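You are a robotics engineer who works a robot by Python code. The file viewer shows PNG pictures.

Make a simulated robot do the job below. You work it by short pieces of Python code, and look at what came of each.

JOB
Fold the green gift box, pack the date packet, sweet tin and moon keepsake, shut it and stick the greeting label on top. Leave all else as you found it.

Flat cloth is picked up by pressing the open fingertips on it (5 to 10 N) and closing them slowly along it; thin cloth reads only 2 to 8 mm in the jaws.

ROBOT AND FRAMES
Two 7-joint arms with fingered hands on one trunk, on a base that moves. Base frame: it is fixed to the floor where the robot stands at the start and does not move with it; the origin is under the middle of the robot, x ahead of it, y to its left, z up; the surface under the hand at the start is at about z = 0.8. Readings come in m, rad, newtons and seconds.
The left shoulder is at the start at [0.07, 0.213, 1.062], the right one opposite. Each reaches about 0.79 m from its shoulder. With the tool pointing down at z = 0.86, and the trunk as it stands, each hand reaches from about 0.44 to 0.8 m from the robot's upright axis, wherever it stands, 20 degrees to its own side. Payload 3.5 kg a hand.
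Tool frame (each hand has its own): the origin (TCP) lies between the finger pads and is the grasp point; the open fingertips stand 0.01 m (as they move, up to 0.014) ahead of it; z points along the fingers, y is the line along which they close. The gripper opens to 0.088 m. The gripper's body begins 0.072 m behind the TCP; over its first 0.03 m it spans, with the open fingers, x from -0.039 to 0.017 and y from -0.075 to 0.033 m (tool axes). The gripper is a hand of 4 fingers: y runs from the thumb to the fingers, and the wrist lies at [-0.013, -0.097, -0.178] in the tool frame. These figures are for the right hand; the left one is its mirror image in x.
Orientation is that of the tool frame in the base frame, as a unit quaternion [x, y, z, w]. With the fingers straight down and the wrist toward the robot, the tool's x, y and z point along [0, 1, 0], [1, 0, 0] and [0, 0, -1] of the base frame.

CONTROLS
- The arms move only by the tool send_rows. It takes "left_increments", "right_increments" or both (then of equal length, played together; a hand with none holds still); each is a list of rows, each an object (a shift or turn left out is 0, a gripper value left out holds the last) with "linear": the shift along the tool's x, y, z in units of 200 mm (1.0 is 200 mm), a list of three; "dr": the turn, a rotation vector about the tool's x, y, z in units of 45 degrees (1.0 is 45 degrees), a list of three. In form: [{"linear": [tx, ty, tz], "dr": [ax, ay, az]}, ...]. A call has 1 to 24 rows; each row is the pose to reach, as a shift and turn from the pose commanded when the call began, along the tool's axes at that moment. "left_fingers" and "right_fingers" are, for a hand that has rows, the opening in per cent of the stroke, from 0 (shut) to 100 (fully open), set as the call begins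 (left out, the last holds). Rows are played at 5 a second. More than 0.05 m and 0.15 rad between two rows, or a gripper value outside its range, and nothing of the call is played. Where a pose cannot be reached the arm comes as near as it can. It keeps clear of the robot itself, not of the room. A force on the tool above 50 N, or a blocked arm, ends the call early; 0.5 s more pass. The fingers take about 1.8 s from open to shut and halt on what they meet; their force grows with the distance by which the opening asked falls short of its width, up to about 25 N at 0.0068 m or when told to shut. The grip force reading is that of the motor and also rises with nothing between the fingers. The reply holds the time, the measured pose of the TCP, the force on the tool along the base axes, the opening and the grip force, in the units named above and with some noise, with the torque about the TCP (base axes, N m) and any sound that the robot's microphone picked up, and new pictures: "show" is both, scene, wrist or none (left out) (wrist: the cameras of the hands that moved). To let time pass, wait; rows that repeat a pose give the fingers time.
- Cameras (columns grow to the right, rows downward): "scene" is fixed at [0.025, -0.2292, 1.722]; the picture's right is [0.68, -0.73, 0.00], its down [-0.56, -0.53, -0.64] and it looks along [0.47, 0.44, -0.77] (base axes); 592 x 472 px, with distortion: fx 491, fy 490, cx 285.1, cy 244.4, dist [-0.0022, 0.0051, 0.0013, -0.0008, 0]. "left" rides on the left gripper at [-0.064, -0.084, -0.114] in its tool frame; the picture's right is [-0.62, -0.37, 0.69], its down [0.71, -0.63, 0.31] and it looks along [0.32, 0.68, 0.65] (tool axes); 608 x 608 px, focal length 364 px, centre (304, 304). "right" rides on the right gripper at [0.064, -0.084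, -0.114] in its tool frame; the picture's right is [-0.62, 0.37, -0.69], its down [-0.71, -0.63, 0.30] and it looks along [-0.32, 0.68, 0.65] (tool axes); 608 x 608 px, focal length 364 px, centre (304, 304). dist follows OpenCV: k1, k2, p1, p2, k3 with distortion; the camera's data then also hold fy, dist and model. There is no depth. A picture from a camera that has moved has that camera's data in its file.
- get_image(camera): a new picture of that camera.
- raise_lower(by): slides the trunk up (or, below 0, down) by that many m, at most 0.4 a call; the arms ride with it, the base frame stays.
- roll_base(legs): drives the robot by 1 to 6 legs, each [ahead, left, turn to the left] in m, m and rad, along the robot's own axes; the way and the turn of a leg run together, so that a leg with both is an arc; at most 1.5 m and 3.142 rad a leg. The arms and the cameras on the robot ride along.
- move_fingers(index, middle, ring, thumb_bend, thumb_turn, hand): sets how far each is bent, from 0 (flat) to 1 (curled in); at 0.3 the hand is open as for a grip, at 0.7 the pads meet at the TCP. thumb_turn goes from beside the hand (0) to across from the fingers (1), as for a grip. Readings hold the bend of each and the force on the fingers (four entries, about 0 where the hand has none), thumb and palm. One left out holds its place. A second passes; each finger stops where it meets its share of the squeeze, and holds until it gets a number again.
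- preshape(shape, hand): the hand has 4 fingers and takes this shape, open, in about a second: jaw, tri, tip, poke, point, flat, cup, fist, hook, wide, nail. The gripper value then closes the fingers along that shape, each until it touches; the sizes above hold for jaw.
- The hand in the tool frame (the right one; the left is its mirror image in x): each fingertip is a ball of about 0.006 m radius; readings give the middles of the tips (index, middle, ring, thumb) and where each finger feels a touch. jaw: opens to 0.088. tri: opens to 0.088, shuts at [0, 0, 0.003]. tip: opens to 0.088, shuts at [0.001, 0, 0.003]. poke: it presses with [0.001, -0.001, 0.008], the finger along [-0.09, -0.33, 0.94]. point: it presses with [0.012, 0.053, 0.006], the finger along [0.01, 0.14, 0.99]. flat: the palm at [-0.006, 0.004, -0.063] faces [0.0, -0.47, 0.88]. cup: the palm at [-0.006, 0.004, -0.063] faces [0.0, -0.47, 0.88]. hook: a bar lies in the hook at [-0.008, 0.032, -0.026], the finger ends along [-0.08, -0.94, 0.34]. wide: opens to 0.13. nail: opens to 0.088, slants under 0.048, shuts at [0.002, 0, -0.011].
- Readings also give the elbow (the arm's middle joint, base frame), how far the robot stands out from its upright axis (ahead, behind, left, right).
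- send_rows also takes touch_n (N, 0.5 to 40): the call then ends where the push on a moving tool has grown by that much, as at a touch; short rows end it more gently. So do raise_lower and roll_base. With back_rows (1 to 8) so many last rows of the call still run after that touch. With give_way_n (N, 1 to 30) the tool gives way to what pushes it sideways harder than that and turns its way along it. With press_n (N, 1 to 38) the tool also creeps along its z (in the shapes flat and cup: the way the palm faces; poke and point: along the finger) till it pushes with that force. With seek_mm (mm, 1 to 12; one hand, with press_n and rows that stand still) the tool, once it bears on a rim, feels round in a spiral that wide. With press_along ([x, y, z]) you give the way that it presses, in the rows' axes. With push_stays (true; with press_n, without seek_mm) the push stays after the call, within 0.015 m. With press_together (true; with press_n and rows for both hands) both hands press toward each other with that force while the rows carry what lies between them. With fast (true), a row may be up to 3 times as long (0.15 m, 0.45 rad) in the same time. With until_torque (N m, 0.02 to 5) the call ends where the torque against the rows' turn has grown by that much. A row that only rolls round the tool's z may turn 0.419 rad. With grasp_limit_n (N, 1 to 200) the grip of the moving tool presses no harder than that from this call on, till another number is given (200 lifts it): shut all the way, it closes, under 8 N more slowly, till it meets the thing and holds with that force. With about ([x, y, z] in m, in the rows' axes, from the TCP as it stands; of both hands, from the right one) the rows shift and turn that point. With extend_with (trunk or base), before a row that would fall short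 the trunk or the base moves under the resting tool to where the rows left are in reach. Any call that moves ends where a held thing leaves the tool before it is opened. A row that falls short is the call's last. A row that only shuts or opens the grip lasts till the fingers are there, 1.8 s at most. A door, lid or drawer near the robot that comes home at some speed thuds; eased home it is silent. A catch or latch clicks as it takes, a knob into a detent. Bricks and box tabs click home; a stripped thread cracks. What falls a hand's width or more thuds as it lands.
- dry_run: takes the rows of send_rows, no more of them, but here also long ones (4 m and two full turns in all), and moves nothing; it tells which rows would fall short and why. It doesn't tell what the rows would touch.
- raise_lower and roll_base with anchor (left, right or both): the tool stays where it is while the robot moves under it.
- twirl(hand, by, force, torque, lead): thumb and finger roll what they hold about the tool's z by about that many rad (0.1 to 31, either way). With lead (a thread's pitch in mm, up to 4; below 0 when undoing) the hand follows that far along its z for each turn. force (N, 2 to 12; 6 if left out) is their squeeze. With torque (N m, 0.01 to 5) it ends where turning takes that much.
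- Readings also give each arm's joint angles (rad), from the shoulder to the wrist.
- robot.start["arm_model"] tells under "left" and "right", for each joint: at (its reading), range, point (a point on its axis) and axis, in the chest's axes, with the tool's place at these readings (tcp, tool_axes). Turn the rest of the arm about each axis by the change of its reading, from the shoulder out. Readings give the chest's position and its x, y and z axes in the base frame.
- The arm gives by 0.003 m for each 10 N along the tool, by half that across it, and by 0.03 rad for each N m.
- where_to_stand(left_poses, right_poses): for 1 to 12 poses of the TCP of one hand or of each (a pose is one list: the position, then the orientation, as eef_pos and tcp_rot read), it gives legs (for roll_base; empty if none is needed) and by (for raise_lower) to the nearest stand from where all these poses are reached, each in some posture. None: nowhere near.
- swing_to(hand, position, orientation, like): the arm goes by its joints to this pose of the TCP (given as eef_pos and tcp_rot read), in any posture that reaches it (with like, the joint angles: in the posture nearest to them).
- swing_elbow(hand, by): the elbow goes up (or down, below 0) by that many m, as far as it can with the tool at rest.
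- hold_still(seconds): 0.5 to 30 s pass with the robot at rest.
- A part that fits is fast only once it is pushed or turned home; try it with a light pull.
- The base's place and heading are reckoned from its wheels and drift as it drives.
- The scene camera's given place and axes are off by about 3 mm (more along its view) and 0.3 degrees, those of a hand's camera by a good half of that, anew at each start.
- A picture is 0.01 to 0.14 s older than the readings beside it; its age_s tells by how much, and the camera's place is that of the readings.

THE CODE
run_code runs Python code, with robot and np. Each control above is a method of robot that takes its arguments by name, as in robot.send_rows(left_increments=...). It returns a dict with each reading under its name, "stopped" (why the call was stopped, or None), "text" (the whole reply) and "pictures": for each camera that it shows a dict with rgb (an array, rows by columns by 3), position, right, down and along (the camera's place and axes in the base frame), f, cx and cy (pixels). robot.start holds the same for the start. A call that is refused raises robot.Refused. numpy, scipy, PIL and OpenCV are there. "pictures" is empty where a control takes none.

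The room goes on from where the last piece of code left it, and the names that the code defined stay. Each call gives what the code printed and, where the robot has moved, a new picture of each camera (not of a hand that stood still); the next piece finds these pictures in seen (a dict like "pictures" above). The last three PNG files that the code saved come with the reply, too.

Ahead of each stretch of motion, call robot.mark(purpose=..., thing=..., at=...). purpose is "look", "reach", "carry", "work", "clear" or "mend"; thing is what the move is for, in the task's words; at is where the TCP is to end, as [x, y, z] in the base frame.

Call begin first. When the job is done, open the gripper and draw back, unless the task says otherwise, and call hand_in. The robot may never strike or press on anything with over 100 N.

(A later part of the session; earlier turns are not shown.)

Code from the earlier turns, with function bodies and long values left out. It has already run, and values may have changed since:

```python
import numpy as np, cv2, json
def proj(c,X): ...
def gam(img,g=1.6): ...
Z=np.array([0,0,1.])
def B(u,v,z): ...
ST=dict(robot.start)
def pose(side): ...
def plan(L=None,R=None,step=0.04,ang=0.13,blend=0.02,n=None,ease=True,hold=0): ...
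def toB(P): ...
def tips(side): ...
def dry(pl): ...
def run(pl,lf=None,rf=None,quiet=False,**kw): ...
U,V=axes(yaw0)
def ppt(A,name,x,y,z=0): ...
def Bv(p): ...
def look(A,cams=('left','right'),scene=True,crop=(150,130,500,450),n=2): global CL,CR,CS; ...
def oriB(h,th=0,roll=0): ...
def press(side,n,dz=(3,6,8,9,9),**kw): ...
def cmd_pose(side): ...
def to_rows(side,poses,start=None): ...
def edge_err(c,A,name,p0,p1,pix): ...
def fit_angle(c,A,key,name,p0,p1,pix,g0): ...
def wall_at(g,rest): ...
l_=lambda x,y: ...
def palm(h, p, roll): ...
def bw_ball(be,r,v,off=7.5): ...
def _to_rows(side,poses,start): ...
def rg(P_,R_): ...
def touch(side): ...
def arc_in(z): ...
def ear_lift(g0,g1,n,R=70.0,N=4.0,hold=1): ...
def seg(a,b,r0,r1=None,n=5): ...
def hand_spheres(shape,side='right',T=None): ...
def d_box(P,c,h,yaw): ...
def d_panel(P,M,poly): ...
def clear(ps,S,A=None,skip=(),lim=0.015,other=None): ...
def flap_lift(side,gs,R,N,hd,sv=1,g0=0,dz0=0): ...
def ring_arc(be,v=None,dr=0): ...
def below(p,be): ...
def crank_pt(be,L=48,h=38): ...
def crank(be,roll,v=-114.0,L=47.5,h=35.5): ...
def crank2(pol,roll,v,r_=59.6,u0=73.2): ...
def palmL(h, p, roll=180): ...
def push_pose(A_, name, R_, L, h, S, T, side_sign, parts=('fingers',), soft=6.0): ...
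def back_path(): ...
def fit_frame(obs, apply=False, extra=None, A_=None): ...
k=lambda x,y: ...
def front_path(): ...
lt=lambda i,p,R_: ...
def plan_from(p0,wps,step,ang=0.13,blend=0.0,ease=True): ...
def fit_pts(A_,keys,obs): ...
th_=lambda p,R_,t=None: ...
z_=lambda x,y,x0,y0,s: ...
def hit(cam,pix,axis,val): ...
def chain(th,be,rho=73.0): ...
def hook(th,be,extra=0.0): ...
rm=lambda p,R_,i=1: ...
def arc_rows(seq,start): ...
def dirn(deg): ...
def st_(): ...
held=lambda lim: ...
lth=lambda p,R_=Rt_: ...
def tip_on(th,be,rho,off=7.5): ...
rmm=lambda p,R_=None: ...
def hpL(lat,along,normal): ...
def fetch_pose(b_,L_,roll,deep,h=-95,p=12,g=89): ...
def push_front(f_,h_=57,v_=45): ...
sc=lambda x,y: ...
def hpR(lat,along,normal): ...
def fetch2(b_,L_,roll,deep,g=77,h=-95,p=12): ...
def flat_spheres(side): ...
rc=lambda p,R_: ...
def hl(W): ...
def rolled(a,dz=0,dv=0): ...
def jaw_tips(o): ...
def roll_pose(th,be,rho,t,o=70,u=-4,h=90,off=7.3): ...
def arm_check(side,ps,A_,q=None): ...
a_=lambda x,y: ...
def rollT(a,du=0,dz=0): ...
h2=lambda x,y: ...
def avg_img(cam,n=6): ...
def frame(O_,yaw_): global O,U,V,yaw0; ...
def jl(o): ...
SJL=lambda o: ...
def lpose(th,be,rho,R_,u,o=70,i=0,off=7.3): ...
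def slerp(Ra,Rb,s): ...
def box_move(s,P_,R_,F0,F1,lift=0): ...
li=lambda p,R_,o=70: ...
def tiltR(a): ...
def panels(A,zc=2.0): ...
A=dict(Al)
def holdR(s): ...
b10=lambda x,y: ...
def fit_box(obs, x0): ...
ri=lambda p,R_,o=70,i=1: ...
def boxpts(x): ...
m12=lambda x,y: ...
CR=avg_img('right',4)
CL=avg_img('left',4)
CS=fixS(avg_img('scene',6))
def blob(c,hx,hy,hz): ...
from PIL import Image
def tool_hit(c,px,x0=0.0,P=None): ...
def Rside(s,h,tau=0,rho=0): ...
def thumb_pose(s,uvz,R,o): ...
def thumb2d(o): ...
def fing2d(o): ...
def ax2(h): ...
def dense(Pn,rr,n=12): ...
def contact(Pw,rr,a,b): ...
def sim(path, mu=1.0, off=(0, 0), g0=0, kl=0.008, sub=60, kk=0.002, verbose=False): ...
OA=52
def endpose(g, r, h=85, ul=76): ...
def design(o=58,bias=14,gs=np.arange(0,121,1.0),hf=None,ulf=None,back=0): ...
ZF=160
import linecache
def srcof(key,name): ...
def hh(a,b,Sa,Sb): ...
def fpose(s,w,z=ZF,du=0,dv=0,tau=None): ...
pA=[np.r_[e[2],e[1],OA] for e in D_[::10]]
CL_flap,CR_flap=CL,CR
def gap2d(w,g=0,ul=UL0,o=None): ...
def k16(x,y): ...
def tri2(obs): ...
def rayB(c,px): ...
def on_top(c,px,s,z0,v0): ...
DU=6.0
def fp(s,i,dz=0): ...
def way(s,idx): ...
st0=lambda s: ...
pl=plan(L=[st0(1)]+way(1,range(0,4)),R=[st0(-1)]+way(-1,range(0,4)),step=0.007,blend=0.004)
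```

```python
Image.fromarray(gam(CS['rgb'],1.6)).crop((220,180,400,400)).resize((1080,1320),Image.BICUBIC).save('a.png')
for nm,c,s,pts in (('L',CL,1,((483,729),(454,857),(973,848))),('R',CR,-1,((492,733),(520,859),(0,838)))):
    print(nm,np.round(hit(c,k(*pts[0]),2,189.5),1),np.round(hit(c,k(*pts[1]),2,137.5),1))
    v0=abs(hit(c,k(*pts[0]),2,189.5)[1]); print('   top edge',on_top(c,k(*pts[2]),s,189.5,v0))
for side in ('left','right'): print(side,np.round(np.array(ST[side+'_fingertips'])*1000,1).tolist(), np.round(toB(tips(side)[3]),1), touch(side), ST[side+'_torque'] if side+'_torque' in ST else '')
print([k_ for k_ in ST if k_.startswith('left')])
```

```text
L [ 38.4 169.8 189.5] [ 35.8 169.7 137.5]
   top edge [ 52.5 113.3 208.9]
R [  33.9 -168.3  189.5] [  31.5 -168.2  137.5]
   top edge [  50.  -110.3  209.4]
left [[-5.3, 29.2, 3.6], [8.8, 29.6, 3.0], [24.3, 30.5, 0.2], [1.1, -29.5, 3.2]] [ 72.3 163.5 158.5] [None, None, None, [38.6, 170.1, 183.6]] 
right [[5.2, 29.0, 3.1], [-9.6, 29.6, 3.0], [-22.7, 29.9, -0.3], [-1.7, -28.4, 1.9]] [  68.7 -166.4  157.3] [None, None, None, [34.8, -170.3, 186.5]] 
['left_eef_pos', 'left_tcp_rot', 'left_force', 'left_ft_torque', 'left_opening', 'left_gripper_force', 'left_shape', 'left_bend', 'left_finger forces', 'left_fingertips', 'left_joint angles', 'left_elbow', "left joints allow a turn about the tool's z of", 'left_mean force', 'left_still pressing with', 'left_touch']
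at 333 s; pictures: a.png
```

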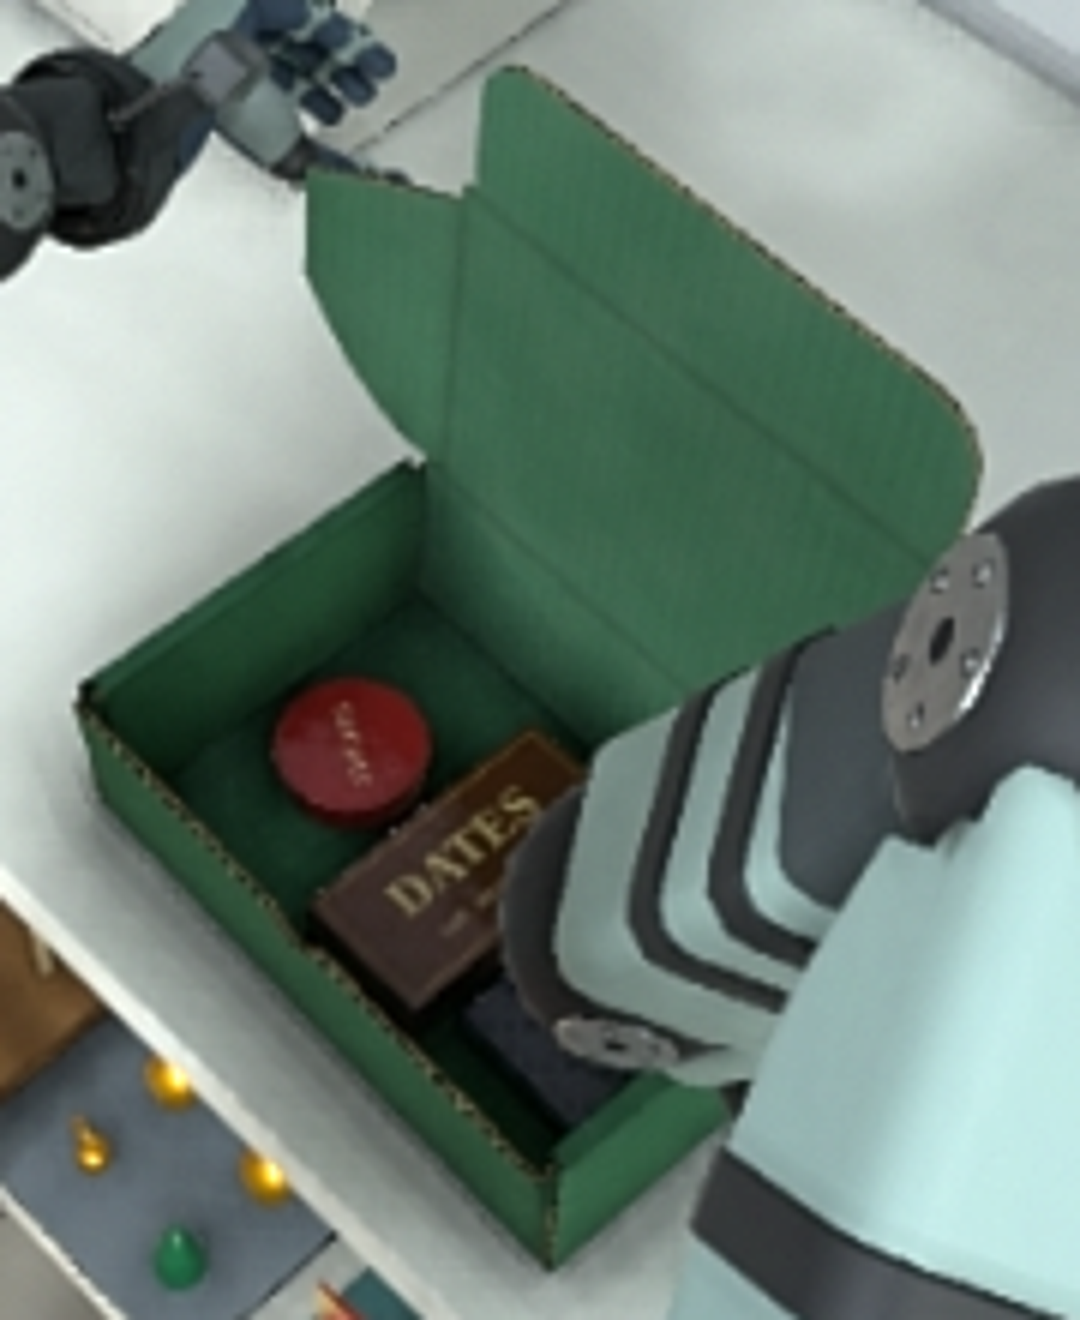

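```python
z6=lambda x,y:(220+(x+0.5)/6-0.5,180+(y+0.5)/6-0.5)
for nm,px,z in (('front right bottom',z6(549,1270),0),('front left bottom',z6(100,803),0),('front left top',z6(78,702),74),('front right top',z6(548,1180),74),('back left wall top',z6(408,460),75),('lid hinge L',z6(436,462),75),('lid top L',z6(466,188),218),('flap top L',z6(308,172),189.5),('flap low L',z6(305,275),137)):
    print(nm,np.round(hit(CS,px,2,z),1))
CT={}
for side,s in (('left',1),('right',-1)):
    p,R=pose(side); t_=touch(side)[3]; CT[side]=R.T@(B(*t_)-p); print(side,np.round(CT[side]*1000,1))
```

```text
front right bottom [-114.3 -117.9    0. ]
front left bottom [-113.4  119.1   -0. ]
front left top [-118.   116.3   74. ]
front right top [-118.7 -117.6   74. ]
back left wall top [ 36.9 118.8  75. ]
lid hinge L [ 43.9 111.3  75. ]
lid top L [ 51.6 107.5 218. ]
flap top L [ 35.1 168.9 189.5]
flap low L [ 33. 170. 137.]
left [ -0.6 -42.6 -37.2]
right [  4.2 -43.7 -39.9]
at 333 s; pictures: none, as the robot has not moved
```

```python
TW={side:B(*touch(side)[3]) for side in ('left','right')}
frame(B(-38.5,0,0),-5.15); A.update(dl=14,dr=14,lid=-0.5)
T0={side:toB(TW[side]) for side in TW}; print(T0)
G0=14.; LF=64.5
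def hfun(g): return np.interp(g,[14,55,85,110],[33,10,10,22])
def tfun(g): return np.interp(g,[14,55,110],[36,46,46])
def back(g): return np.interp(g,[14,70,110],[0,6,8])
KN=np.array([0,-38.8,-17.]); TIP=np.array([0,-29.,2.]); RK=7.0
def stage1(side):
    s=1 if side=='left' else -1
    out=[]; c_t=CT[side]*1000; e0=T0[side]*np.array([1,s,1])
    hinge=lambda g: np.array([e0[0]+LF*np.sin(np.radians(G0))+back(g), e0[1]-LF*np.cos(np.radians(G0))-np.interp(g,[14,30],[1.8,1.5])])
    def RB(g):
        R=Rside(s,hfun(g),tfun(g)); return np.array([U,s*V,Z])@R
    loc=None
    for g in np.arange(G0,110.1,1.0):
        gr=np.radians(g); dvec=np.array([-np.sin(gr),np.cos(gr),0]); nvec=np.array([np.cos(gr),np.sin(gr),0]); H=np.r_[hinge(g),0]; M=RB(g)
        if loc is None:
            T=H+LF*dvec+np.array([0,0,e0[2]-np.interp(g,[14,40],[0,2])])-M@c_t
        else:
            T=H+loc[0]*dvec+loc[1]*nvec+np.array([0,0,loc[2]])-M@c_t
        gaps=[((T+M@c-H)@nvec-rr-1.5,c,rr) for c,rr in ((KN,RK),(TIP,6.3))]
        gp,c,rr=min(gaps,key=lambda x:x[0])
        if gp<0 or loc is not None:
            T=T-gp*nvec; cw=T+M@c-rr*nvec; c_t=M.T@(cw-T); loc=((cw-H)@dvec,1.5,cw[2])
        out.append((g,(B(T[0],s*T[1],T[2]),Rside(s,hfun(g),tfun(g))),None if loc is None else round(loc[0],1),round(gp,1)))
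    return out
S1={side:stage1(side) for side in ('left','right')}
for a,b in zip(S1['left'][::8],S1['right'][::8]): print(a[0],np.round(toB(a[1][0]),1),a[2:],np.round(toB(b[1][0]),1),b[2:])
pl={side:[e[1] for e in S1[side][8::8]] for side in S1}
print(dry(pl).split('\n')[0])
AL=[dict(A,dl=e[0],dr=e[0],lid=-0.5-back(e[0])/2) for e in S1['left'][8::8]]
SLn=hand_spheres('jaw','left',jaw_tips(OA)); SRn=hand_spheres('jaw','right',jaw_tips(OA))
print(clear(pl['left'],SLn,AL,lim=0.02,other=(SRn,pl['right'])))
print(clear(pl['right'],SRn,AL,lim=0.02))
```

```text
{'left': array([ 77.1, 170.1, 183.6]), 'right': array([  73.3, -170.3,  186.5])}
14.0 [125.3 187.8 161.3] (None, np.float64(5.2)) [ 122.1 -188.9  159.6] (None, np.float64(6.1))
22.0 [115.2 189.3 159.6] (None, np.float64(4.4)) [ 111.9 -190.5  158. ] (None, np.float64(5.2))
30.0 [105.3 189.3 158.1] (None, np.float64(3.5)) [ 101.7 -190.6  156.4] (None, np.float64(4.2))
38.0 [ 95.6 187.9 156.5] (None, np.float64(2.6)) [  91.8 -189.2  154.9] (None, np.float64(3.3))
46.0 [ 86.4 185.1 155.4] (None, np.float64(1.7)) [  82.3 -186.5  153.8] (None, np.float64(2.4))
54.0 [ 77.7 181.1 154.5] (None, np.float64(0.8)) [  73.4 -182.6  152.9] (None, np.float64(1.5))
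62.0 [ 73.6 174.5 154.4] (np.float64(52.8), np.float64(-0.0)) [  69.  -175.3  152.8] (None, np.float64(0.2))
70.0 [ 71.3 167.9 154.4] (np.float64(51.8), np.float64(-0.0)) [  66.6 -168.4  152.8] (np.float64(52.7), np.float64(-0.0))
78.0 [ 69.5 161.1 154.4] (np.float64(50.8), np.float64(-0.0)) [  64.8 -161.5  152.8] (np.float64(51.8), np.float64(-0.0))
86.0 [ 69.1 154.  154.4] (np.float64(49.8), np.float64(-0.0)) [  64.4 -154.2  152.8] (np.float64(50.7), np.float64(-0.0))
94.0 [ 72.1 145.8 154.4] (np.float64(48.3), np.float64(-0.0)) [  67.4 -145.9  152.8] (np.float64(49.3), np.float64(-0.0))
102.0 [ 76.  137.8 154.4] (np.float64(46.9), np.float64(-0.0)) [  71.3 -137.8  152.8] (np.float64(47.8), np.float64(-0.0))
110.0 [ 80.3 130.8 154.4] (np.float64(29.1), np.float64(-0.0)) [  75.6 -130.7  152.8] (np.float64(30.0), np.float64(-0.0))
right hand would fall short: row 6, 7, 8, 9, 10, 11, 12 (row 6: the arm would meet the robot's body; short by 0.009 m and 0.017 rad; the last pose is in reach with the trunk moved by -0.1 m; with extend_with the robot looks for a place from which the rows are in reach)
{'thumb/dl': (-3, 11), 'thumb/lid': (13, 11)}
{'thumb/dr': (-2, 11), 'thumb/lid': (18, 11)}
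at 333 s; pictures: scene
```

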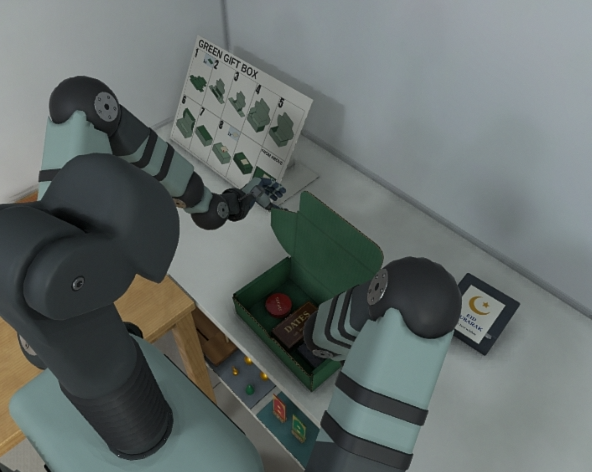

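```python
def variant(hm,tm,bk):
    global hfun,tfun,back,S1
    hfun=lambda g: np.interp(g,[14,55,85,110],[33,hm,hm,hm+12])
    tfun=lambda g: np.interp(g,[14,55,110],[36,tm,tm])
    back=lambda g: bk*(np.sin(np.radians(min(g,85)))-np.sin(np.radians(14)))/(np.sin(np.radians(85))-np.sin(np.radians(14)))
    S1={side:stage1(side) for side in ('left','right')}
    return {side:[e[1] for e in S1[side][8::8]] for side in S1}
for hm,tm,bk in ((10,55,8),(10,62,8),(15,55,8),(10,46,25),(10,46,40),(10,52,25),(15,46,25)):
    print(hm,tm,bk,dry(variant(hm,tm,bk)).split('\n')[0][:170])
print(ST['right_elbow'],ST['left_elbow'],{k_:ST[k_] for k_ in ST if 'chest' in k_ or 'stand' in k_ or 'trunk' in k_ or 'base' in k_})
```

```text
10 55 8 right hand would fall short: row 8, 9, 10 (row 8: the arm would meet the robot's body; short by 0.005 m and 0.0 rad; the last pose is in reach with the trunk moved by -0.
10 62 8 every row is in reach
15 55 8 every row is in reach
10 46 25 right hand would fall short: row 7, 8, 9, 10, 11 (row 7: the arm would meet the robot's body; short by 0.009 m and 0.0 rad; the last pose is in reach with the trunk moved
10 46 40 right hand would fall short: row 8, 9, 10 (row 8: the arm would meet the robot's body; short by 0.01 m and 0.0 rad; the last pose is in reach with the trunk moved by -0.1
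10 52 25 right hand would fall short: row 8, 9, 10 (row 8: the arm would meet the robot's body; short by 0.005 m and 0.0 rad; the last pose is in reach with the trunk moved by -0.
15 46 25 right hand would fall short: row 9 (row 9: the arm would meet the robot's body; short by 0.006 m and 0.0 rad; another posture of the arm reaches the last pose; with exten
[0.3077, -0.1419, 1.3016] [0.2563, 0.3651, 1.312] {'trunk travel left (down, up)': [-0.701, 0.139], 'stands out': [0.6, 0.265, 0.435, 0.273], 'chest position': [0.0031, 0.0014, 1.1382], 'chest axes': [[1.0, 0.0, -0.003], [0.0, 1.0, -0.0012], [0.003, 0.0012, 1.0]]}
at 333 s; pictures: scene
```

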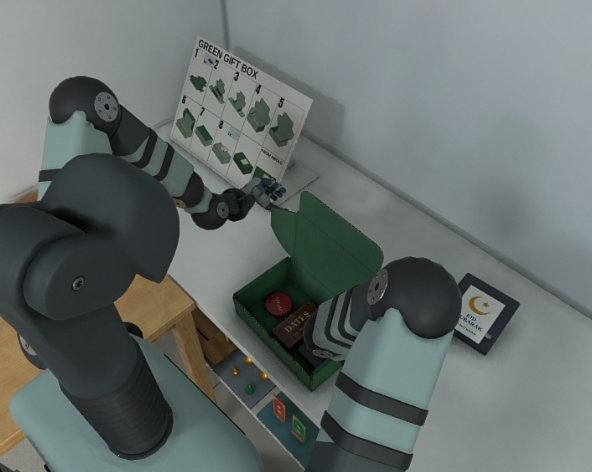

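```python
plv=variant(14,57,8)
d_=dry(plv).split('\n')[0]; print(d_)
for a,b in zip(S1['left'][::8],S1['right'][::8]): print(a[0],np.round(toB(a[1][0]),1),a[2:],np.round(toB(b[1][0]),1),b[2:])
def seg1(g0,g1,st=4): 
    gs=list(range(g0+st,g1,st))+[g1]
    return {side:[S1[side][g-14][1] for g in gs] for side in S1}
if 'every' in d_:
    pl=seg1(14,50)
    robot.mark(purpose="work", thing="green gift box (dust flaps)", at=[float(x) for x in pl['right'][-1][0]])
    r=run(pl)
    A.update(dl=50,dr=50,lid=-3)
    print(touch('left'),touch('right'))
    look(A)
```

```text
every row is in reach
14.0 [125.3 187.8 161.3] (None, np.float64(5.2)) [ 122.1 -188.9  159.6] (None, np.float64(6.1))
22.0 [115.3 189.1 158.6] (None, np.float64(3.9)) [ 111.8 -190.4  156.9] (None, np.float64(4.6))
30.0 [105.3 189.  156. ] (None, np.float64(2.6)) [ 101.5 -190.4  154.4] (None, np.float64(3.2))
38.0 [ 95.4 187.3 153.6] (None, np.float64(1.3)) [  91.2 -188.9  152. ] (None, np.float64(1.8))
46.0 [ 85.8 184.4 151.8] (None, np.float64(0.1)) [  81.2 -186.   150.3] (None, np.float64(0.6))
54.0 [ 77.9 180.5 150.8] (np.float64(55.1), np.float64(-0.0)) [  72.5 -181.9  149.1] (np.float64(57.1), np.float64(-0.0))
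62.0 [ 74.1 174.3 150.7] (np.float64(54.1), np.float64(-0.0)) [  68.4 -175.5  149. ] (np.float64(56.2), np.float64(-0.0))
70.0 [ 71.4 167.6 150.7] (np.float64(53.2), np.float64(-0.0)) [  65.7 -168.5  149. ] (np.float64(55.2), np.float64(-0.0))
78.0 [ 69.6 160.6 150.7] (np.float64(52.2), np.float64(-0.0)) [  63.8 -161.2  149. ] (np.float64(54.3), np.float64(-0.0))
86.0 [ 68.9 153.3 150.7] (np.float64(51.2), np.float64(-0.0)) [  63.1 -153.7  149. ] (np.float64(53.2), np.float64(-0.0))
94.0 [ 71.5 145.  150.7] (np.float64(49.7), np.float64(-0.0)) [  65.6 -145.   149. ] (np.float64(51.8), np.float64(-0.0))
102.0 [ 74.9 136.7 150.7] (np.float64(48.3), np.float64(-0.0)) [  69.1 -136.5  149. ] (np.float64(50.3), np.float64(-0.0))
110.0 [ 79.1 128.8 150.7] (np.float64(46.8), np.float64(-0.0)) [  73.4 -128.3  149. ] (np.float64(48.9), np.float64(-0.0))
t=335.6 stopped: None
   | left joints allow a turn about the tool's z of: [0.524, -2.793]
   | right joints allow a turn about the tool's z of: [1.92, 0.0]
  left B [ 81.6 181.5 150.6] ang [ 68.9  -0.  -35.5] F [-0.2, 3.2, 0.9] open 0.0454 ff [0.0, 0.0, 0.1, 0.0, 2.6, 0.0] q [2.47 0.16 0.22 2.21 0.73 0.47 1.46]
  right B [  75.9 -181.   148.1] ang [-79.3   0.   35.4] F [-0.4, -2.1, 0.9] open 0.045 ff [0.0, 0.1, 0.0, 0.0, 2.5, 0.0] q [ 2.32 -0.29  0.82  1.99  1.28 -0.06  2.04]
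[None, None, None, [52.8, 145.3, 186.5]] [None, None, None, [45.0, -144.5, 184.3]]
at 336 s; pictures: scene, right, left, a.png, b.png, c.png
```

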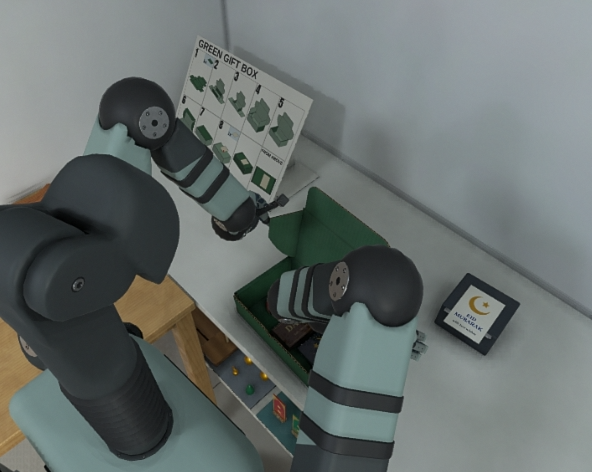

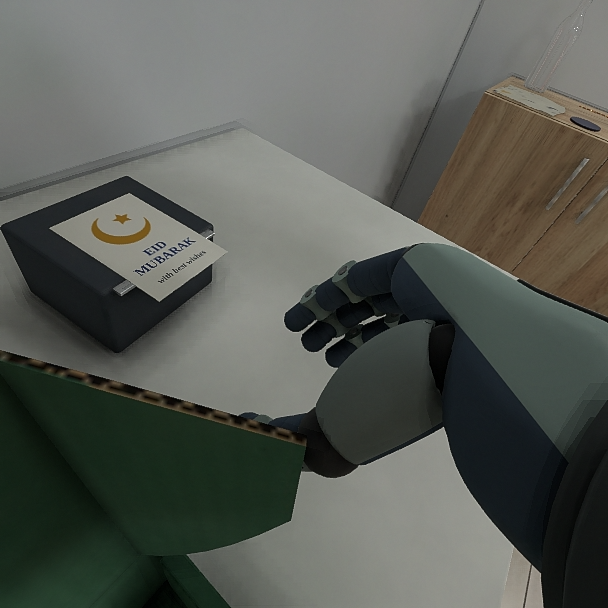

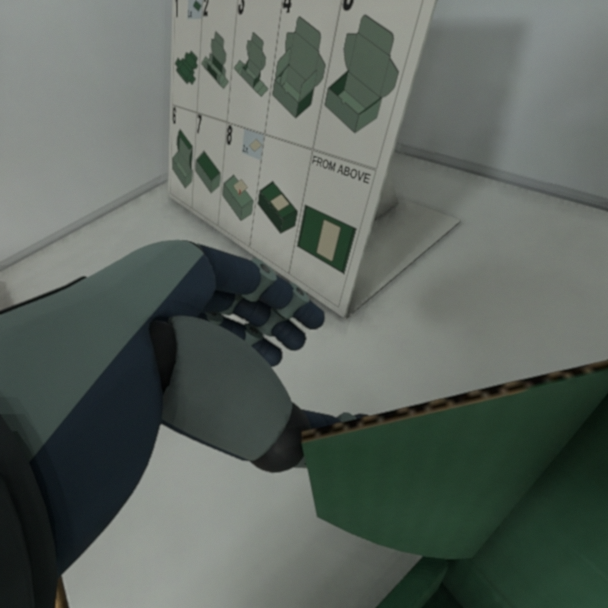

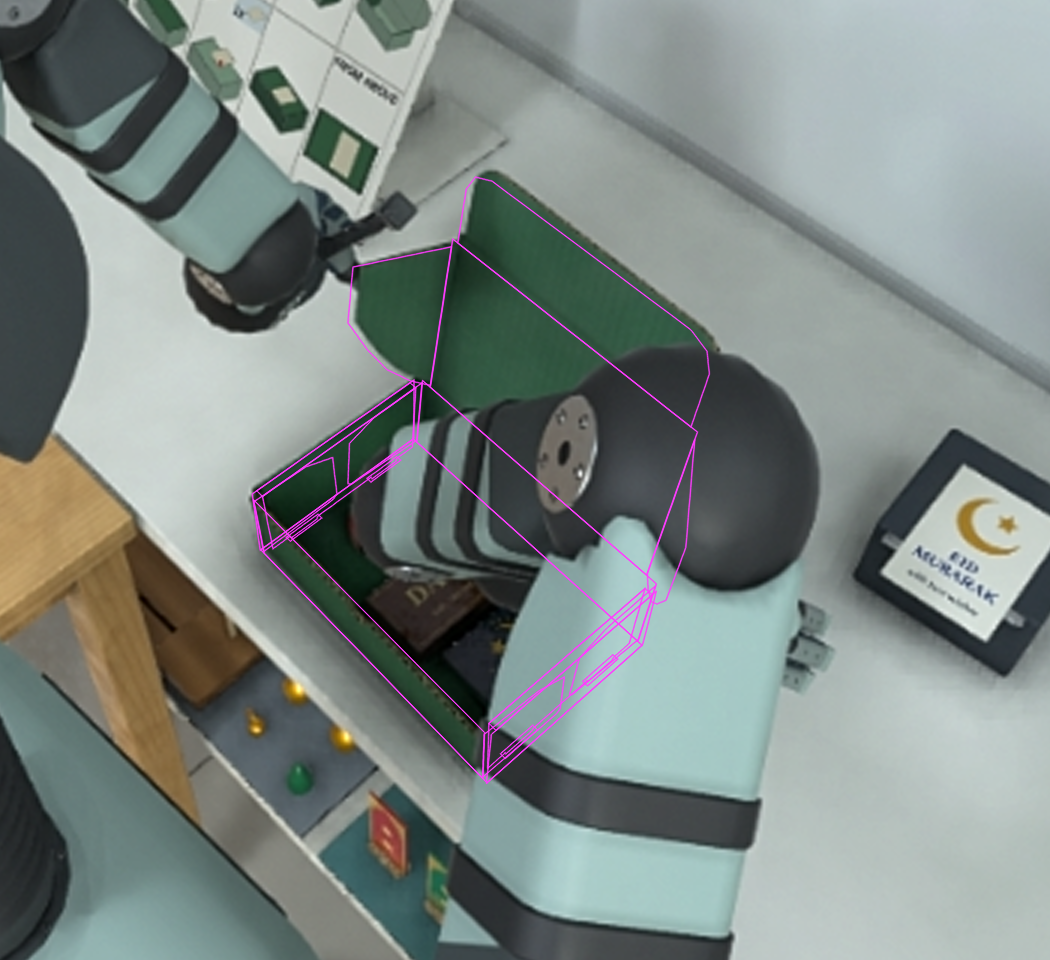

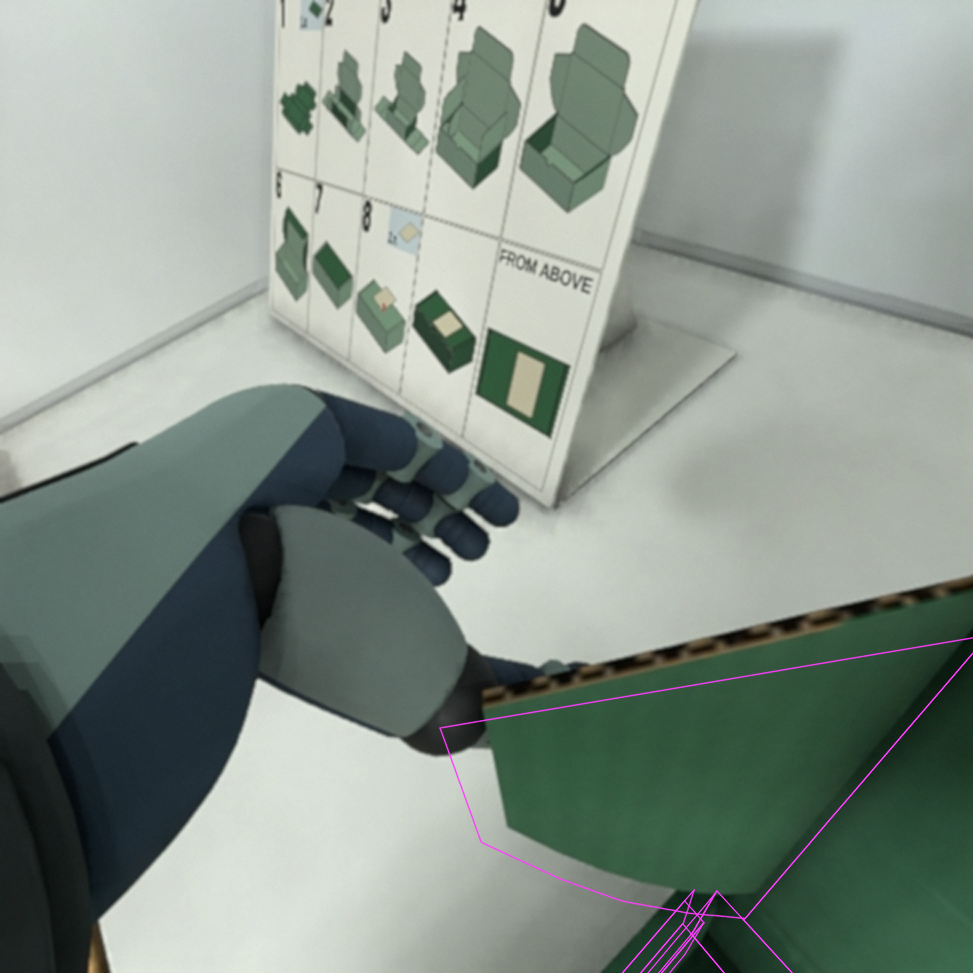

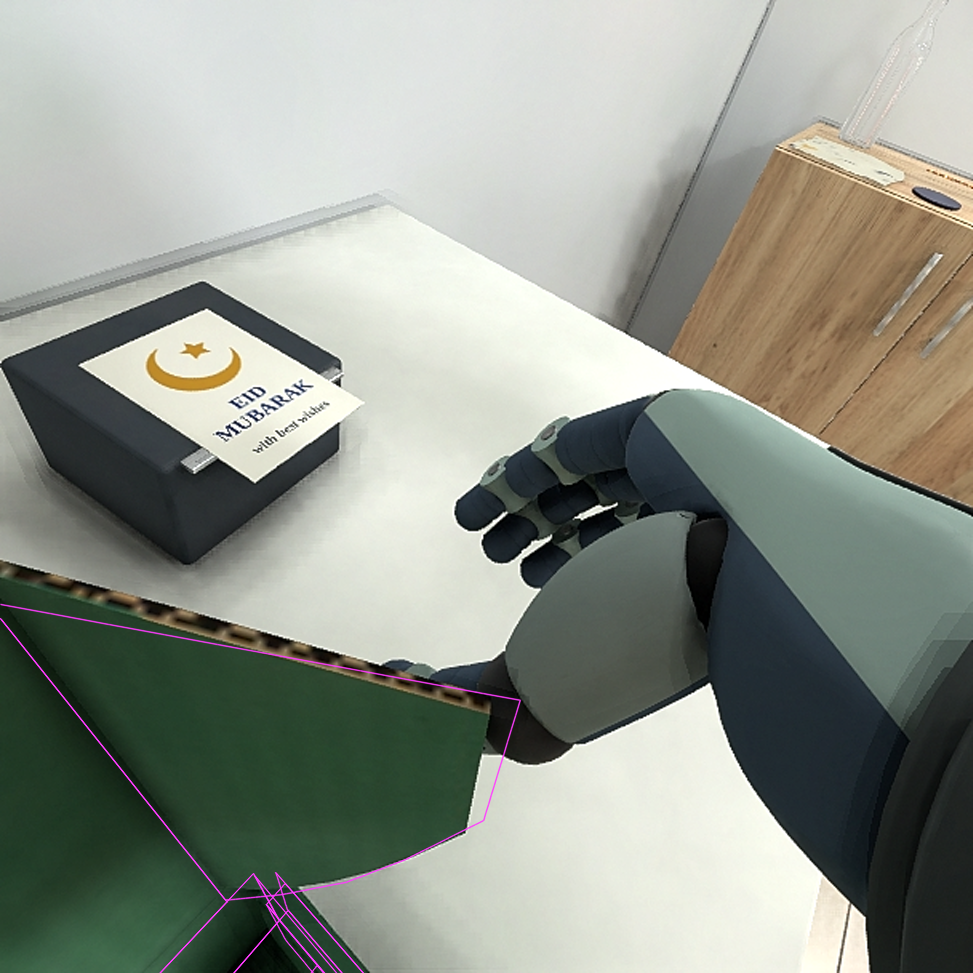

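```python
gs=[54,58,62,66,70,74,78,82]
pl={side:[(S1[side][g-14][1][0]-U*np.interp(g,[50,70],[0,5])/1000,S1[side][g-14][1][1]) for g in gs] for side in S1}
d_=dry(pl).split('\n')[0]; print(d_)
if 'every' in d_:
    robot.mark(purpose="work", thing="green gift box (dust flaps)", at=[float(x) for x in pl['right'][-1][0]])
    r=run(pl)
    A.update(dl=85,dr=85,lid=-3)
    print(touch('left'),touch('right'))
    look(A)
```

```text
every row is in reach
t=337.8 stopped: None
   | left joints allow a turn about the tool's z of: [0.524, -2.618]
   | right joints allow a turn about the tool's z of: [1.745, 0.0]
  left B [ 63.2 158.1 151.1] ang [ 70.8   0.1 -32.7] F [-0.2, 1.7, 0.1] open 0.046 ff [0.0, 0.1, 0.1, 0.0, 1.6, 0.1] q [2.48 0.06 0.3  2.26 0.82 0.36 1.61]
  right B [  58.5 -158.   149.7] ang [-81.3  -0.   33. ] F [0.1, -1.1, 0.3] open 0.0455 ff [0.0, 0.0, 0.0, 0.0, 1.6, 0.1] q [ 2.27 -0.3   0.94  1.91  1.41 -0.14  2.01]
[None, None, None, [45.9, 119.6, 163.7]] [None, None, None, [31.2, -119.5, 187.7]]
at 338 s; pictures: scene, right, left, a.png, b.png, c.png
```

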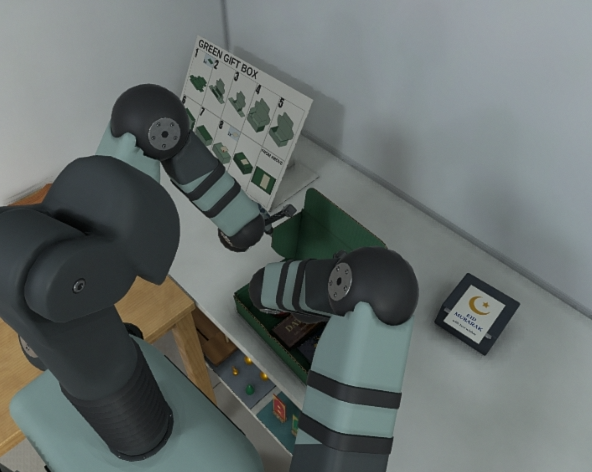

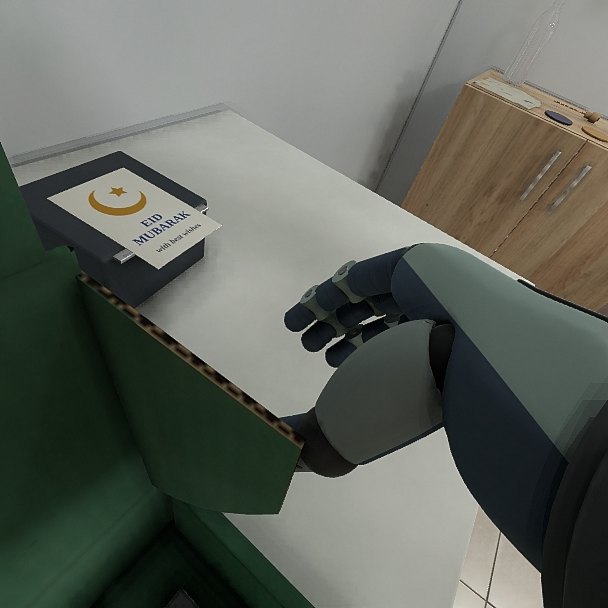

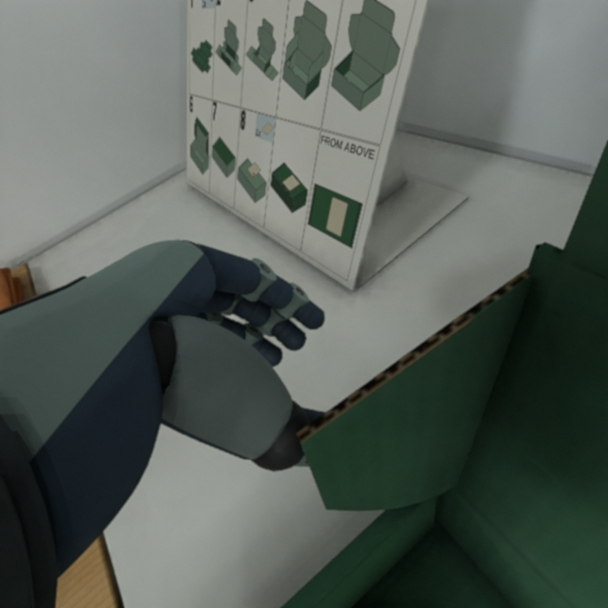

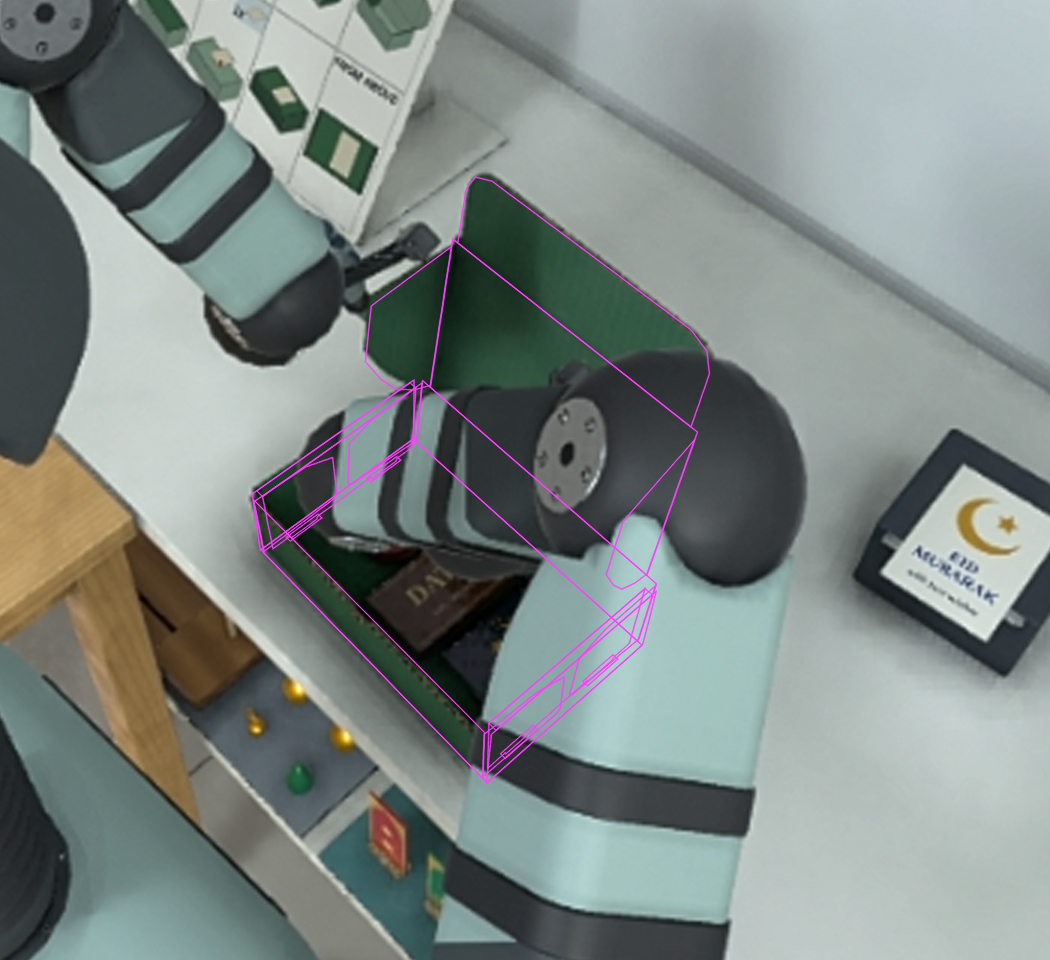

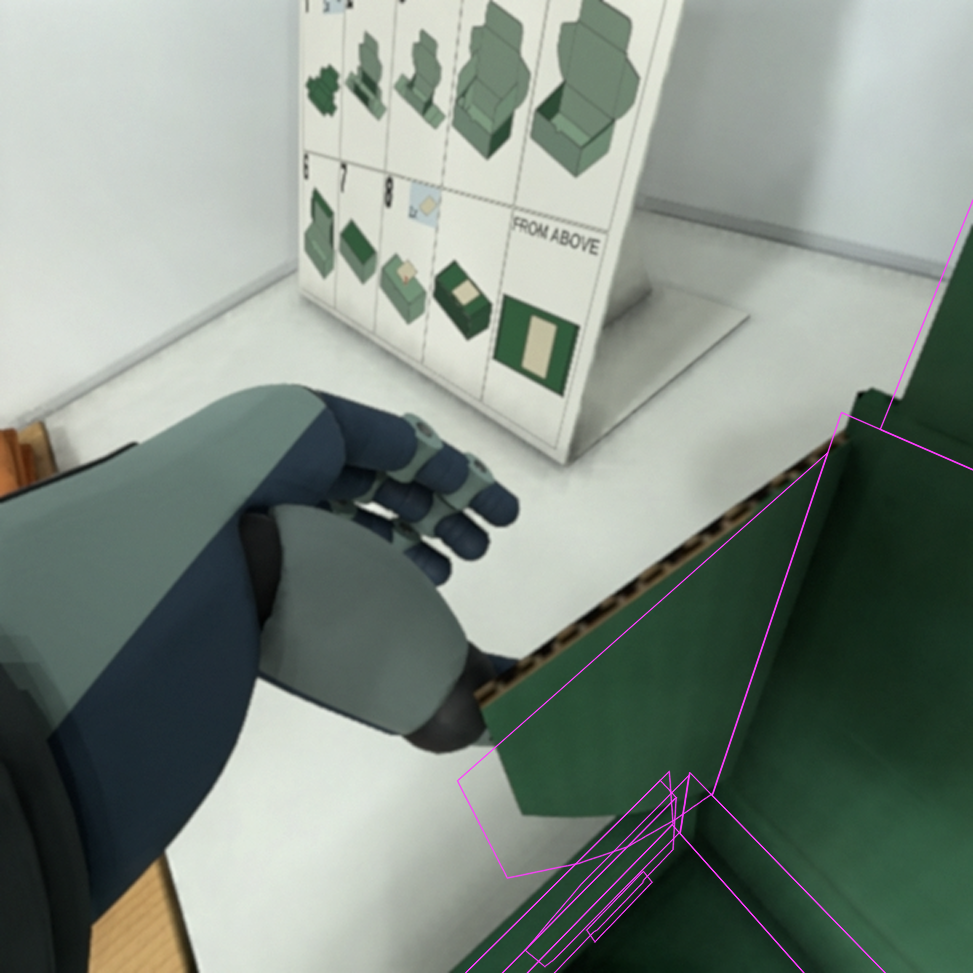

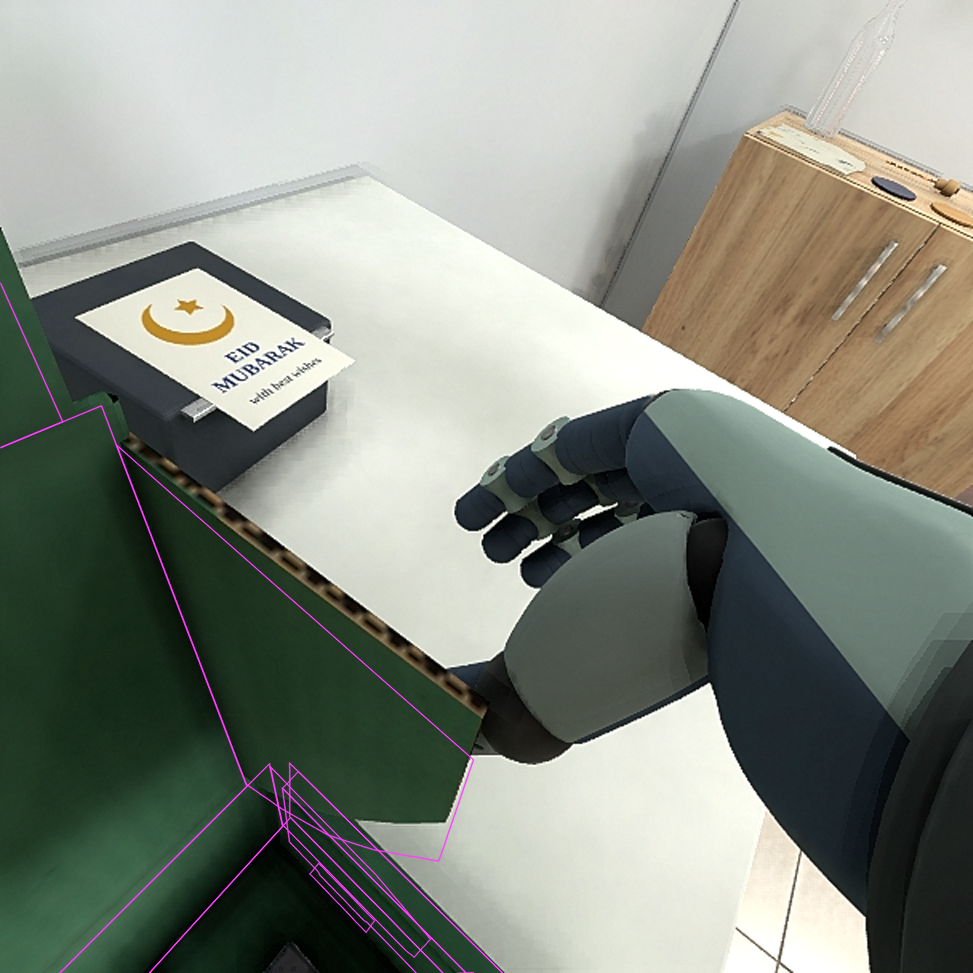

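```python
def lastsrc(nm):
    key=[k_ for k_ in linecache.cache if str(k_).startswith('code') and any(l.startswith('def %s('%nm) for l in linecache.getlines(k_))][-1]
    return srcof(key,nm)
print(lastsrc('panels')); print(lastsrc('fit_pts')); print(lastsrc('ppt'))
Image.fromarray(gam(CL['rgb'],2.2)).crop((280,200,608,560)).resize((984,1080),Image.BICUBIC).save('a.png')
Image.fromarray(gam(CR['rgb'],2.2)).crop((0,200,328,560)).resize((984,1080),Image.BICUBIC).save('b.png')
```

```text
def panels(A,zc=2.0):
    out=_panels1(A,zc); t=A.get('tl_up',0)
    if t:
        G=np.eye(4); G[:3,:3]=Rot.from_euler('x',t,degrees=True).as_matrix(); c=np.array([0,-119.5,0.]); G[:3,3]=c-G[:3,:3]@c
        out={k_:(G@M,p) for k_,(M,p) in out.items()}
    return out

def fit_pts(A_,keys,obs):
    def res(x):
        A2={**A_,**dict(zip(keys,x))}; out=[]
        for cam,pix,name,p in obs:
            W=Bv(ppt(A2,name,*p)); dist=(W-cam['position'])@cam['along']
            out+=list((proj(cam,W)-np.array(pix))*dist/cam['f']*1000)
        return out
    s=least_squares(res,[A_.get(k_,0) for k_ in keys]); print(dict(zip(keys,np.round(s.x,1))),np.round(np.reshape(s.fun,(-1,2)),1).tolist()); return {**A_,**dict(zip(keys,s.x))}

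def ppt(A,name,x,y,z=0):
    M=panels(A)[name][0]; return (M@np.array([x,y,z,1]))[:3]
at 338 s; pictures: a.png, b.png
```

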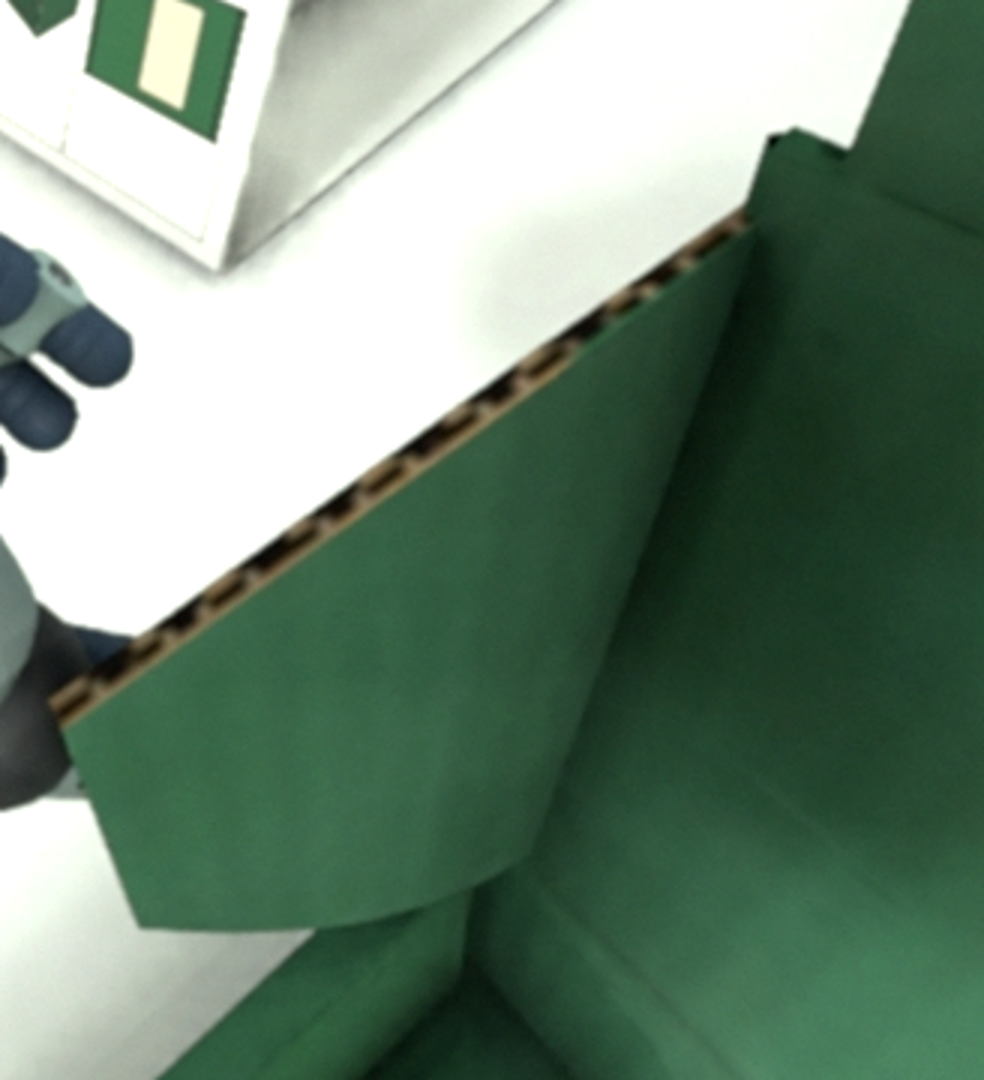

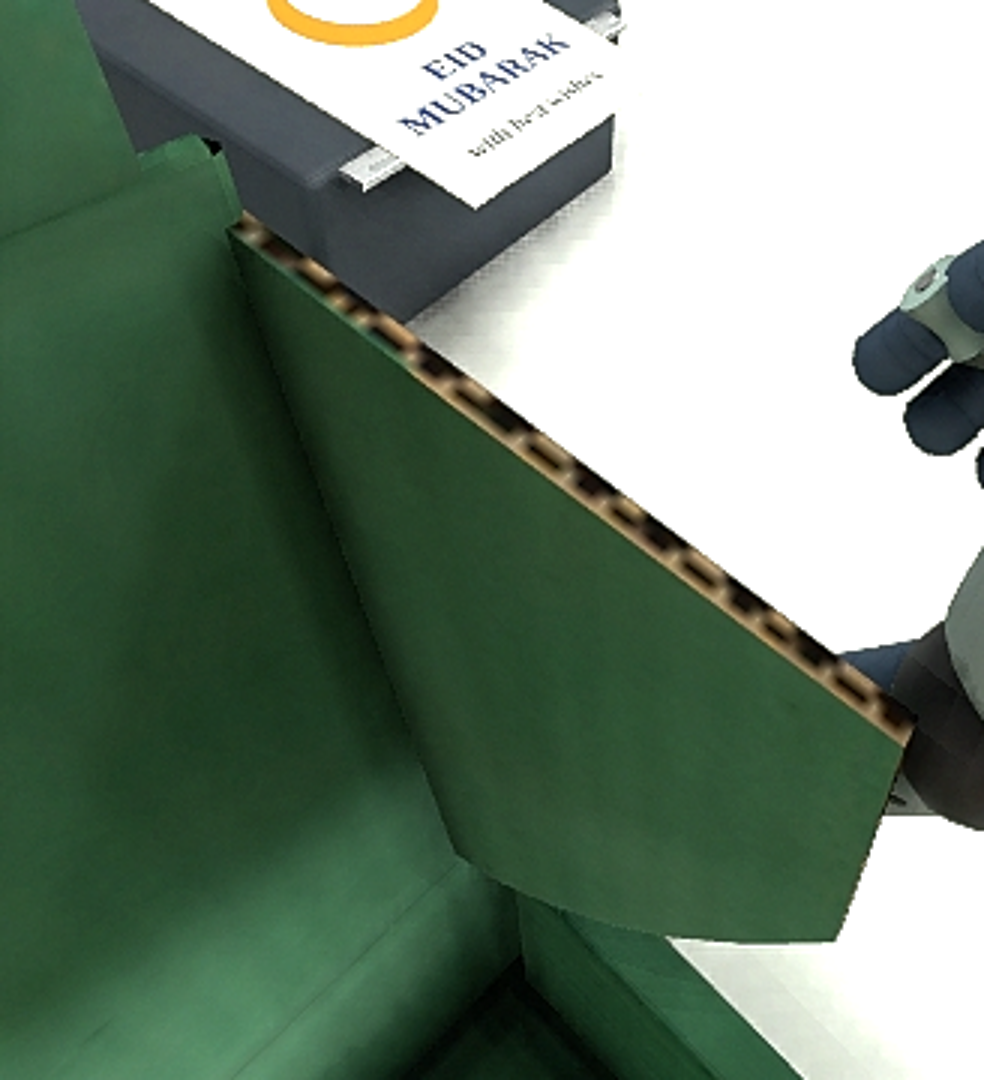

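```python
from scipy.optimize import least_squares
def flapP(x,s,d,ss,nn=0):
    u,v,z,lam,g=x; lam,g=np.radians(lam),np.radians(g)
    es=np.array([np.sin(lam),0,np.cos(lam)]); en=np.array([np.cos(lam),0,-np.sin(lam)]); ev=np.array([0,s,0.])
    return np.array([u,s*v,z])+ss*es+d*(-np.sin(g)*en+np.cos(g)*ev)+nn*(np.cos(g)*en+np.sin(g)*ev)
def fit_flap(c,s,obs,x0,prior=None):
    def res(x):
        out=[]
        for px,(d,ss,nn) in obs:
            W=Bv(flapP(x,s,d,ss,nn)); dist=(W-c['position'])@c['along']
            out+=list((proj(c,W)-np.array(px))*dist/c['f']*1000)
        out.append((x[2]-74.3)*0.5)
        if prior is not None: out+=list((x-x0)*prior)
        return out
    r_=least_squares(res,x0); print('u,v,z,lean,g',np.round(r_.x,1),np.round(r_.fun,1)); return r_.x
z3=lambda x,y,x0,y0:(x0+(x+0.5)/3-0.5,y0+(y+0.5)/3-0.5)
xL=fit_flap(CL,1,[(z3(63,730,280,200),(64,116,0)),(z3(141,926,280,200),(64,63,0)),(z3(755,230,280,200),(0,138,0)),(z3(525,862,280,200),(0,2,0))],np.array([80,105,74.3,6,80.]))
xR=fit_flap(CR,-1,[(z3(905,750,0,200),(64,116,0)),(z3(836,940,0,200),(64,63,0)),(z3(230,232,0,200),(0,138,0)),(z3(456,853,0,200),(0,2,0))],np.array([80,105,74.3,6,80.]))
for side,s,x in (('left',1,xL),('right',-1,xR)):
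    o=flapP(x,s,0,0); ed=flapP(x,s,1,0)-o; es=flapP(x,s,0,1)-o; en=flapP(x,s,0,0,1)-o
    for nm,P_ in (('touch',np.array(touch(side)[3])),('tip',toB(tips(side)[3])),('KN',toB(pose(side)[0]+pose(side)[1]@KN/1000))):
        print(side,nm,np.round([(P_-o)@ed,(P_-o)@es,(P_-o)@en],1))
```

```text
u,v,z,lean,g [ 87.2 106.1  71.9   6.8  78.1] [-0.2 -0.4 -0.7  0.7  0.5 -0.3  0.3 -0.5 -1.2]
u,v,z,lean,g [ 82.8 107.4  73.5   6.2  80. ] [ 0.3 -0.4 -0.   0.4 -0.1 -0.1 -0.1 -0.1 -0.4]
left touch [53.5 86.3  2.5]
left tip [42.6 72.7 14.9]
left KN [55.3 87.8  5.2]
right touch [ 64.8 108.    0.9]
right tip [41.7 71.  14.6]
right KN [54.  85.4  6. ]
at 338 s; pictures: none, as the robot has not moved
```

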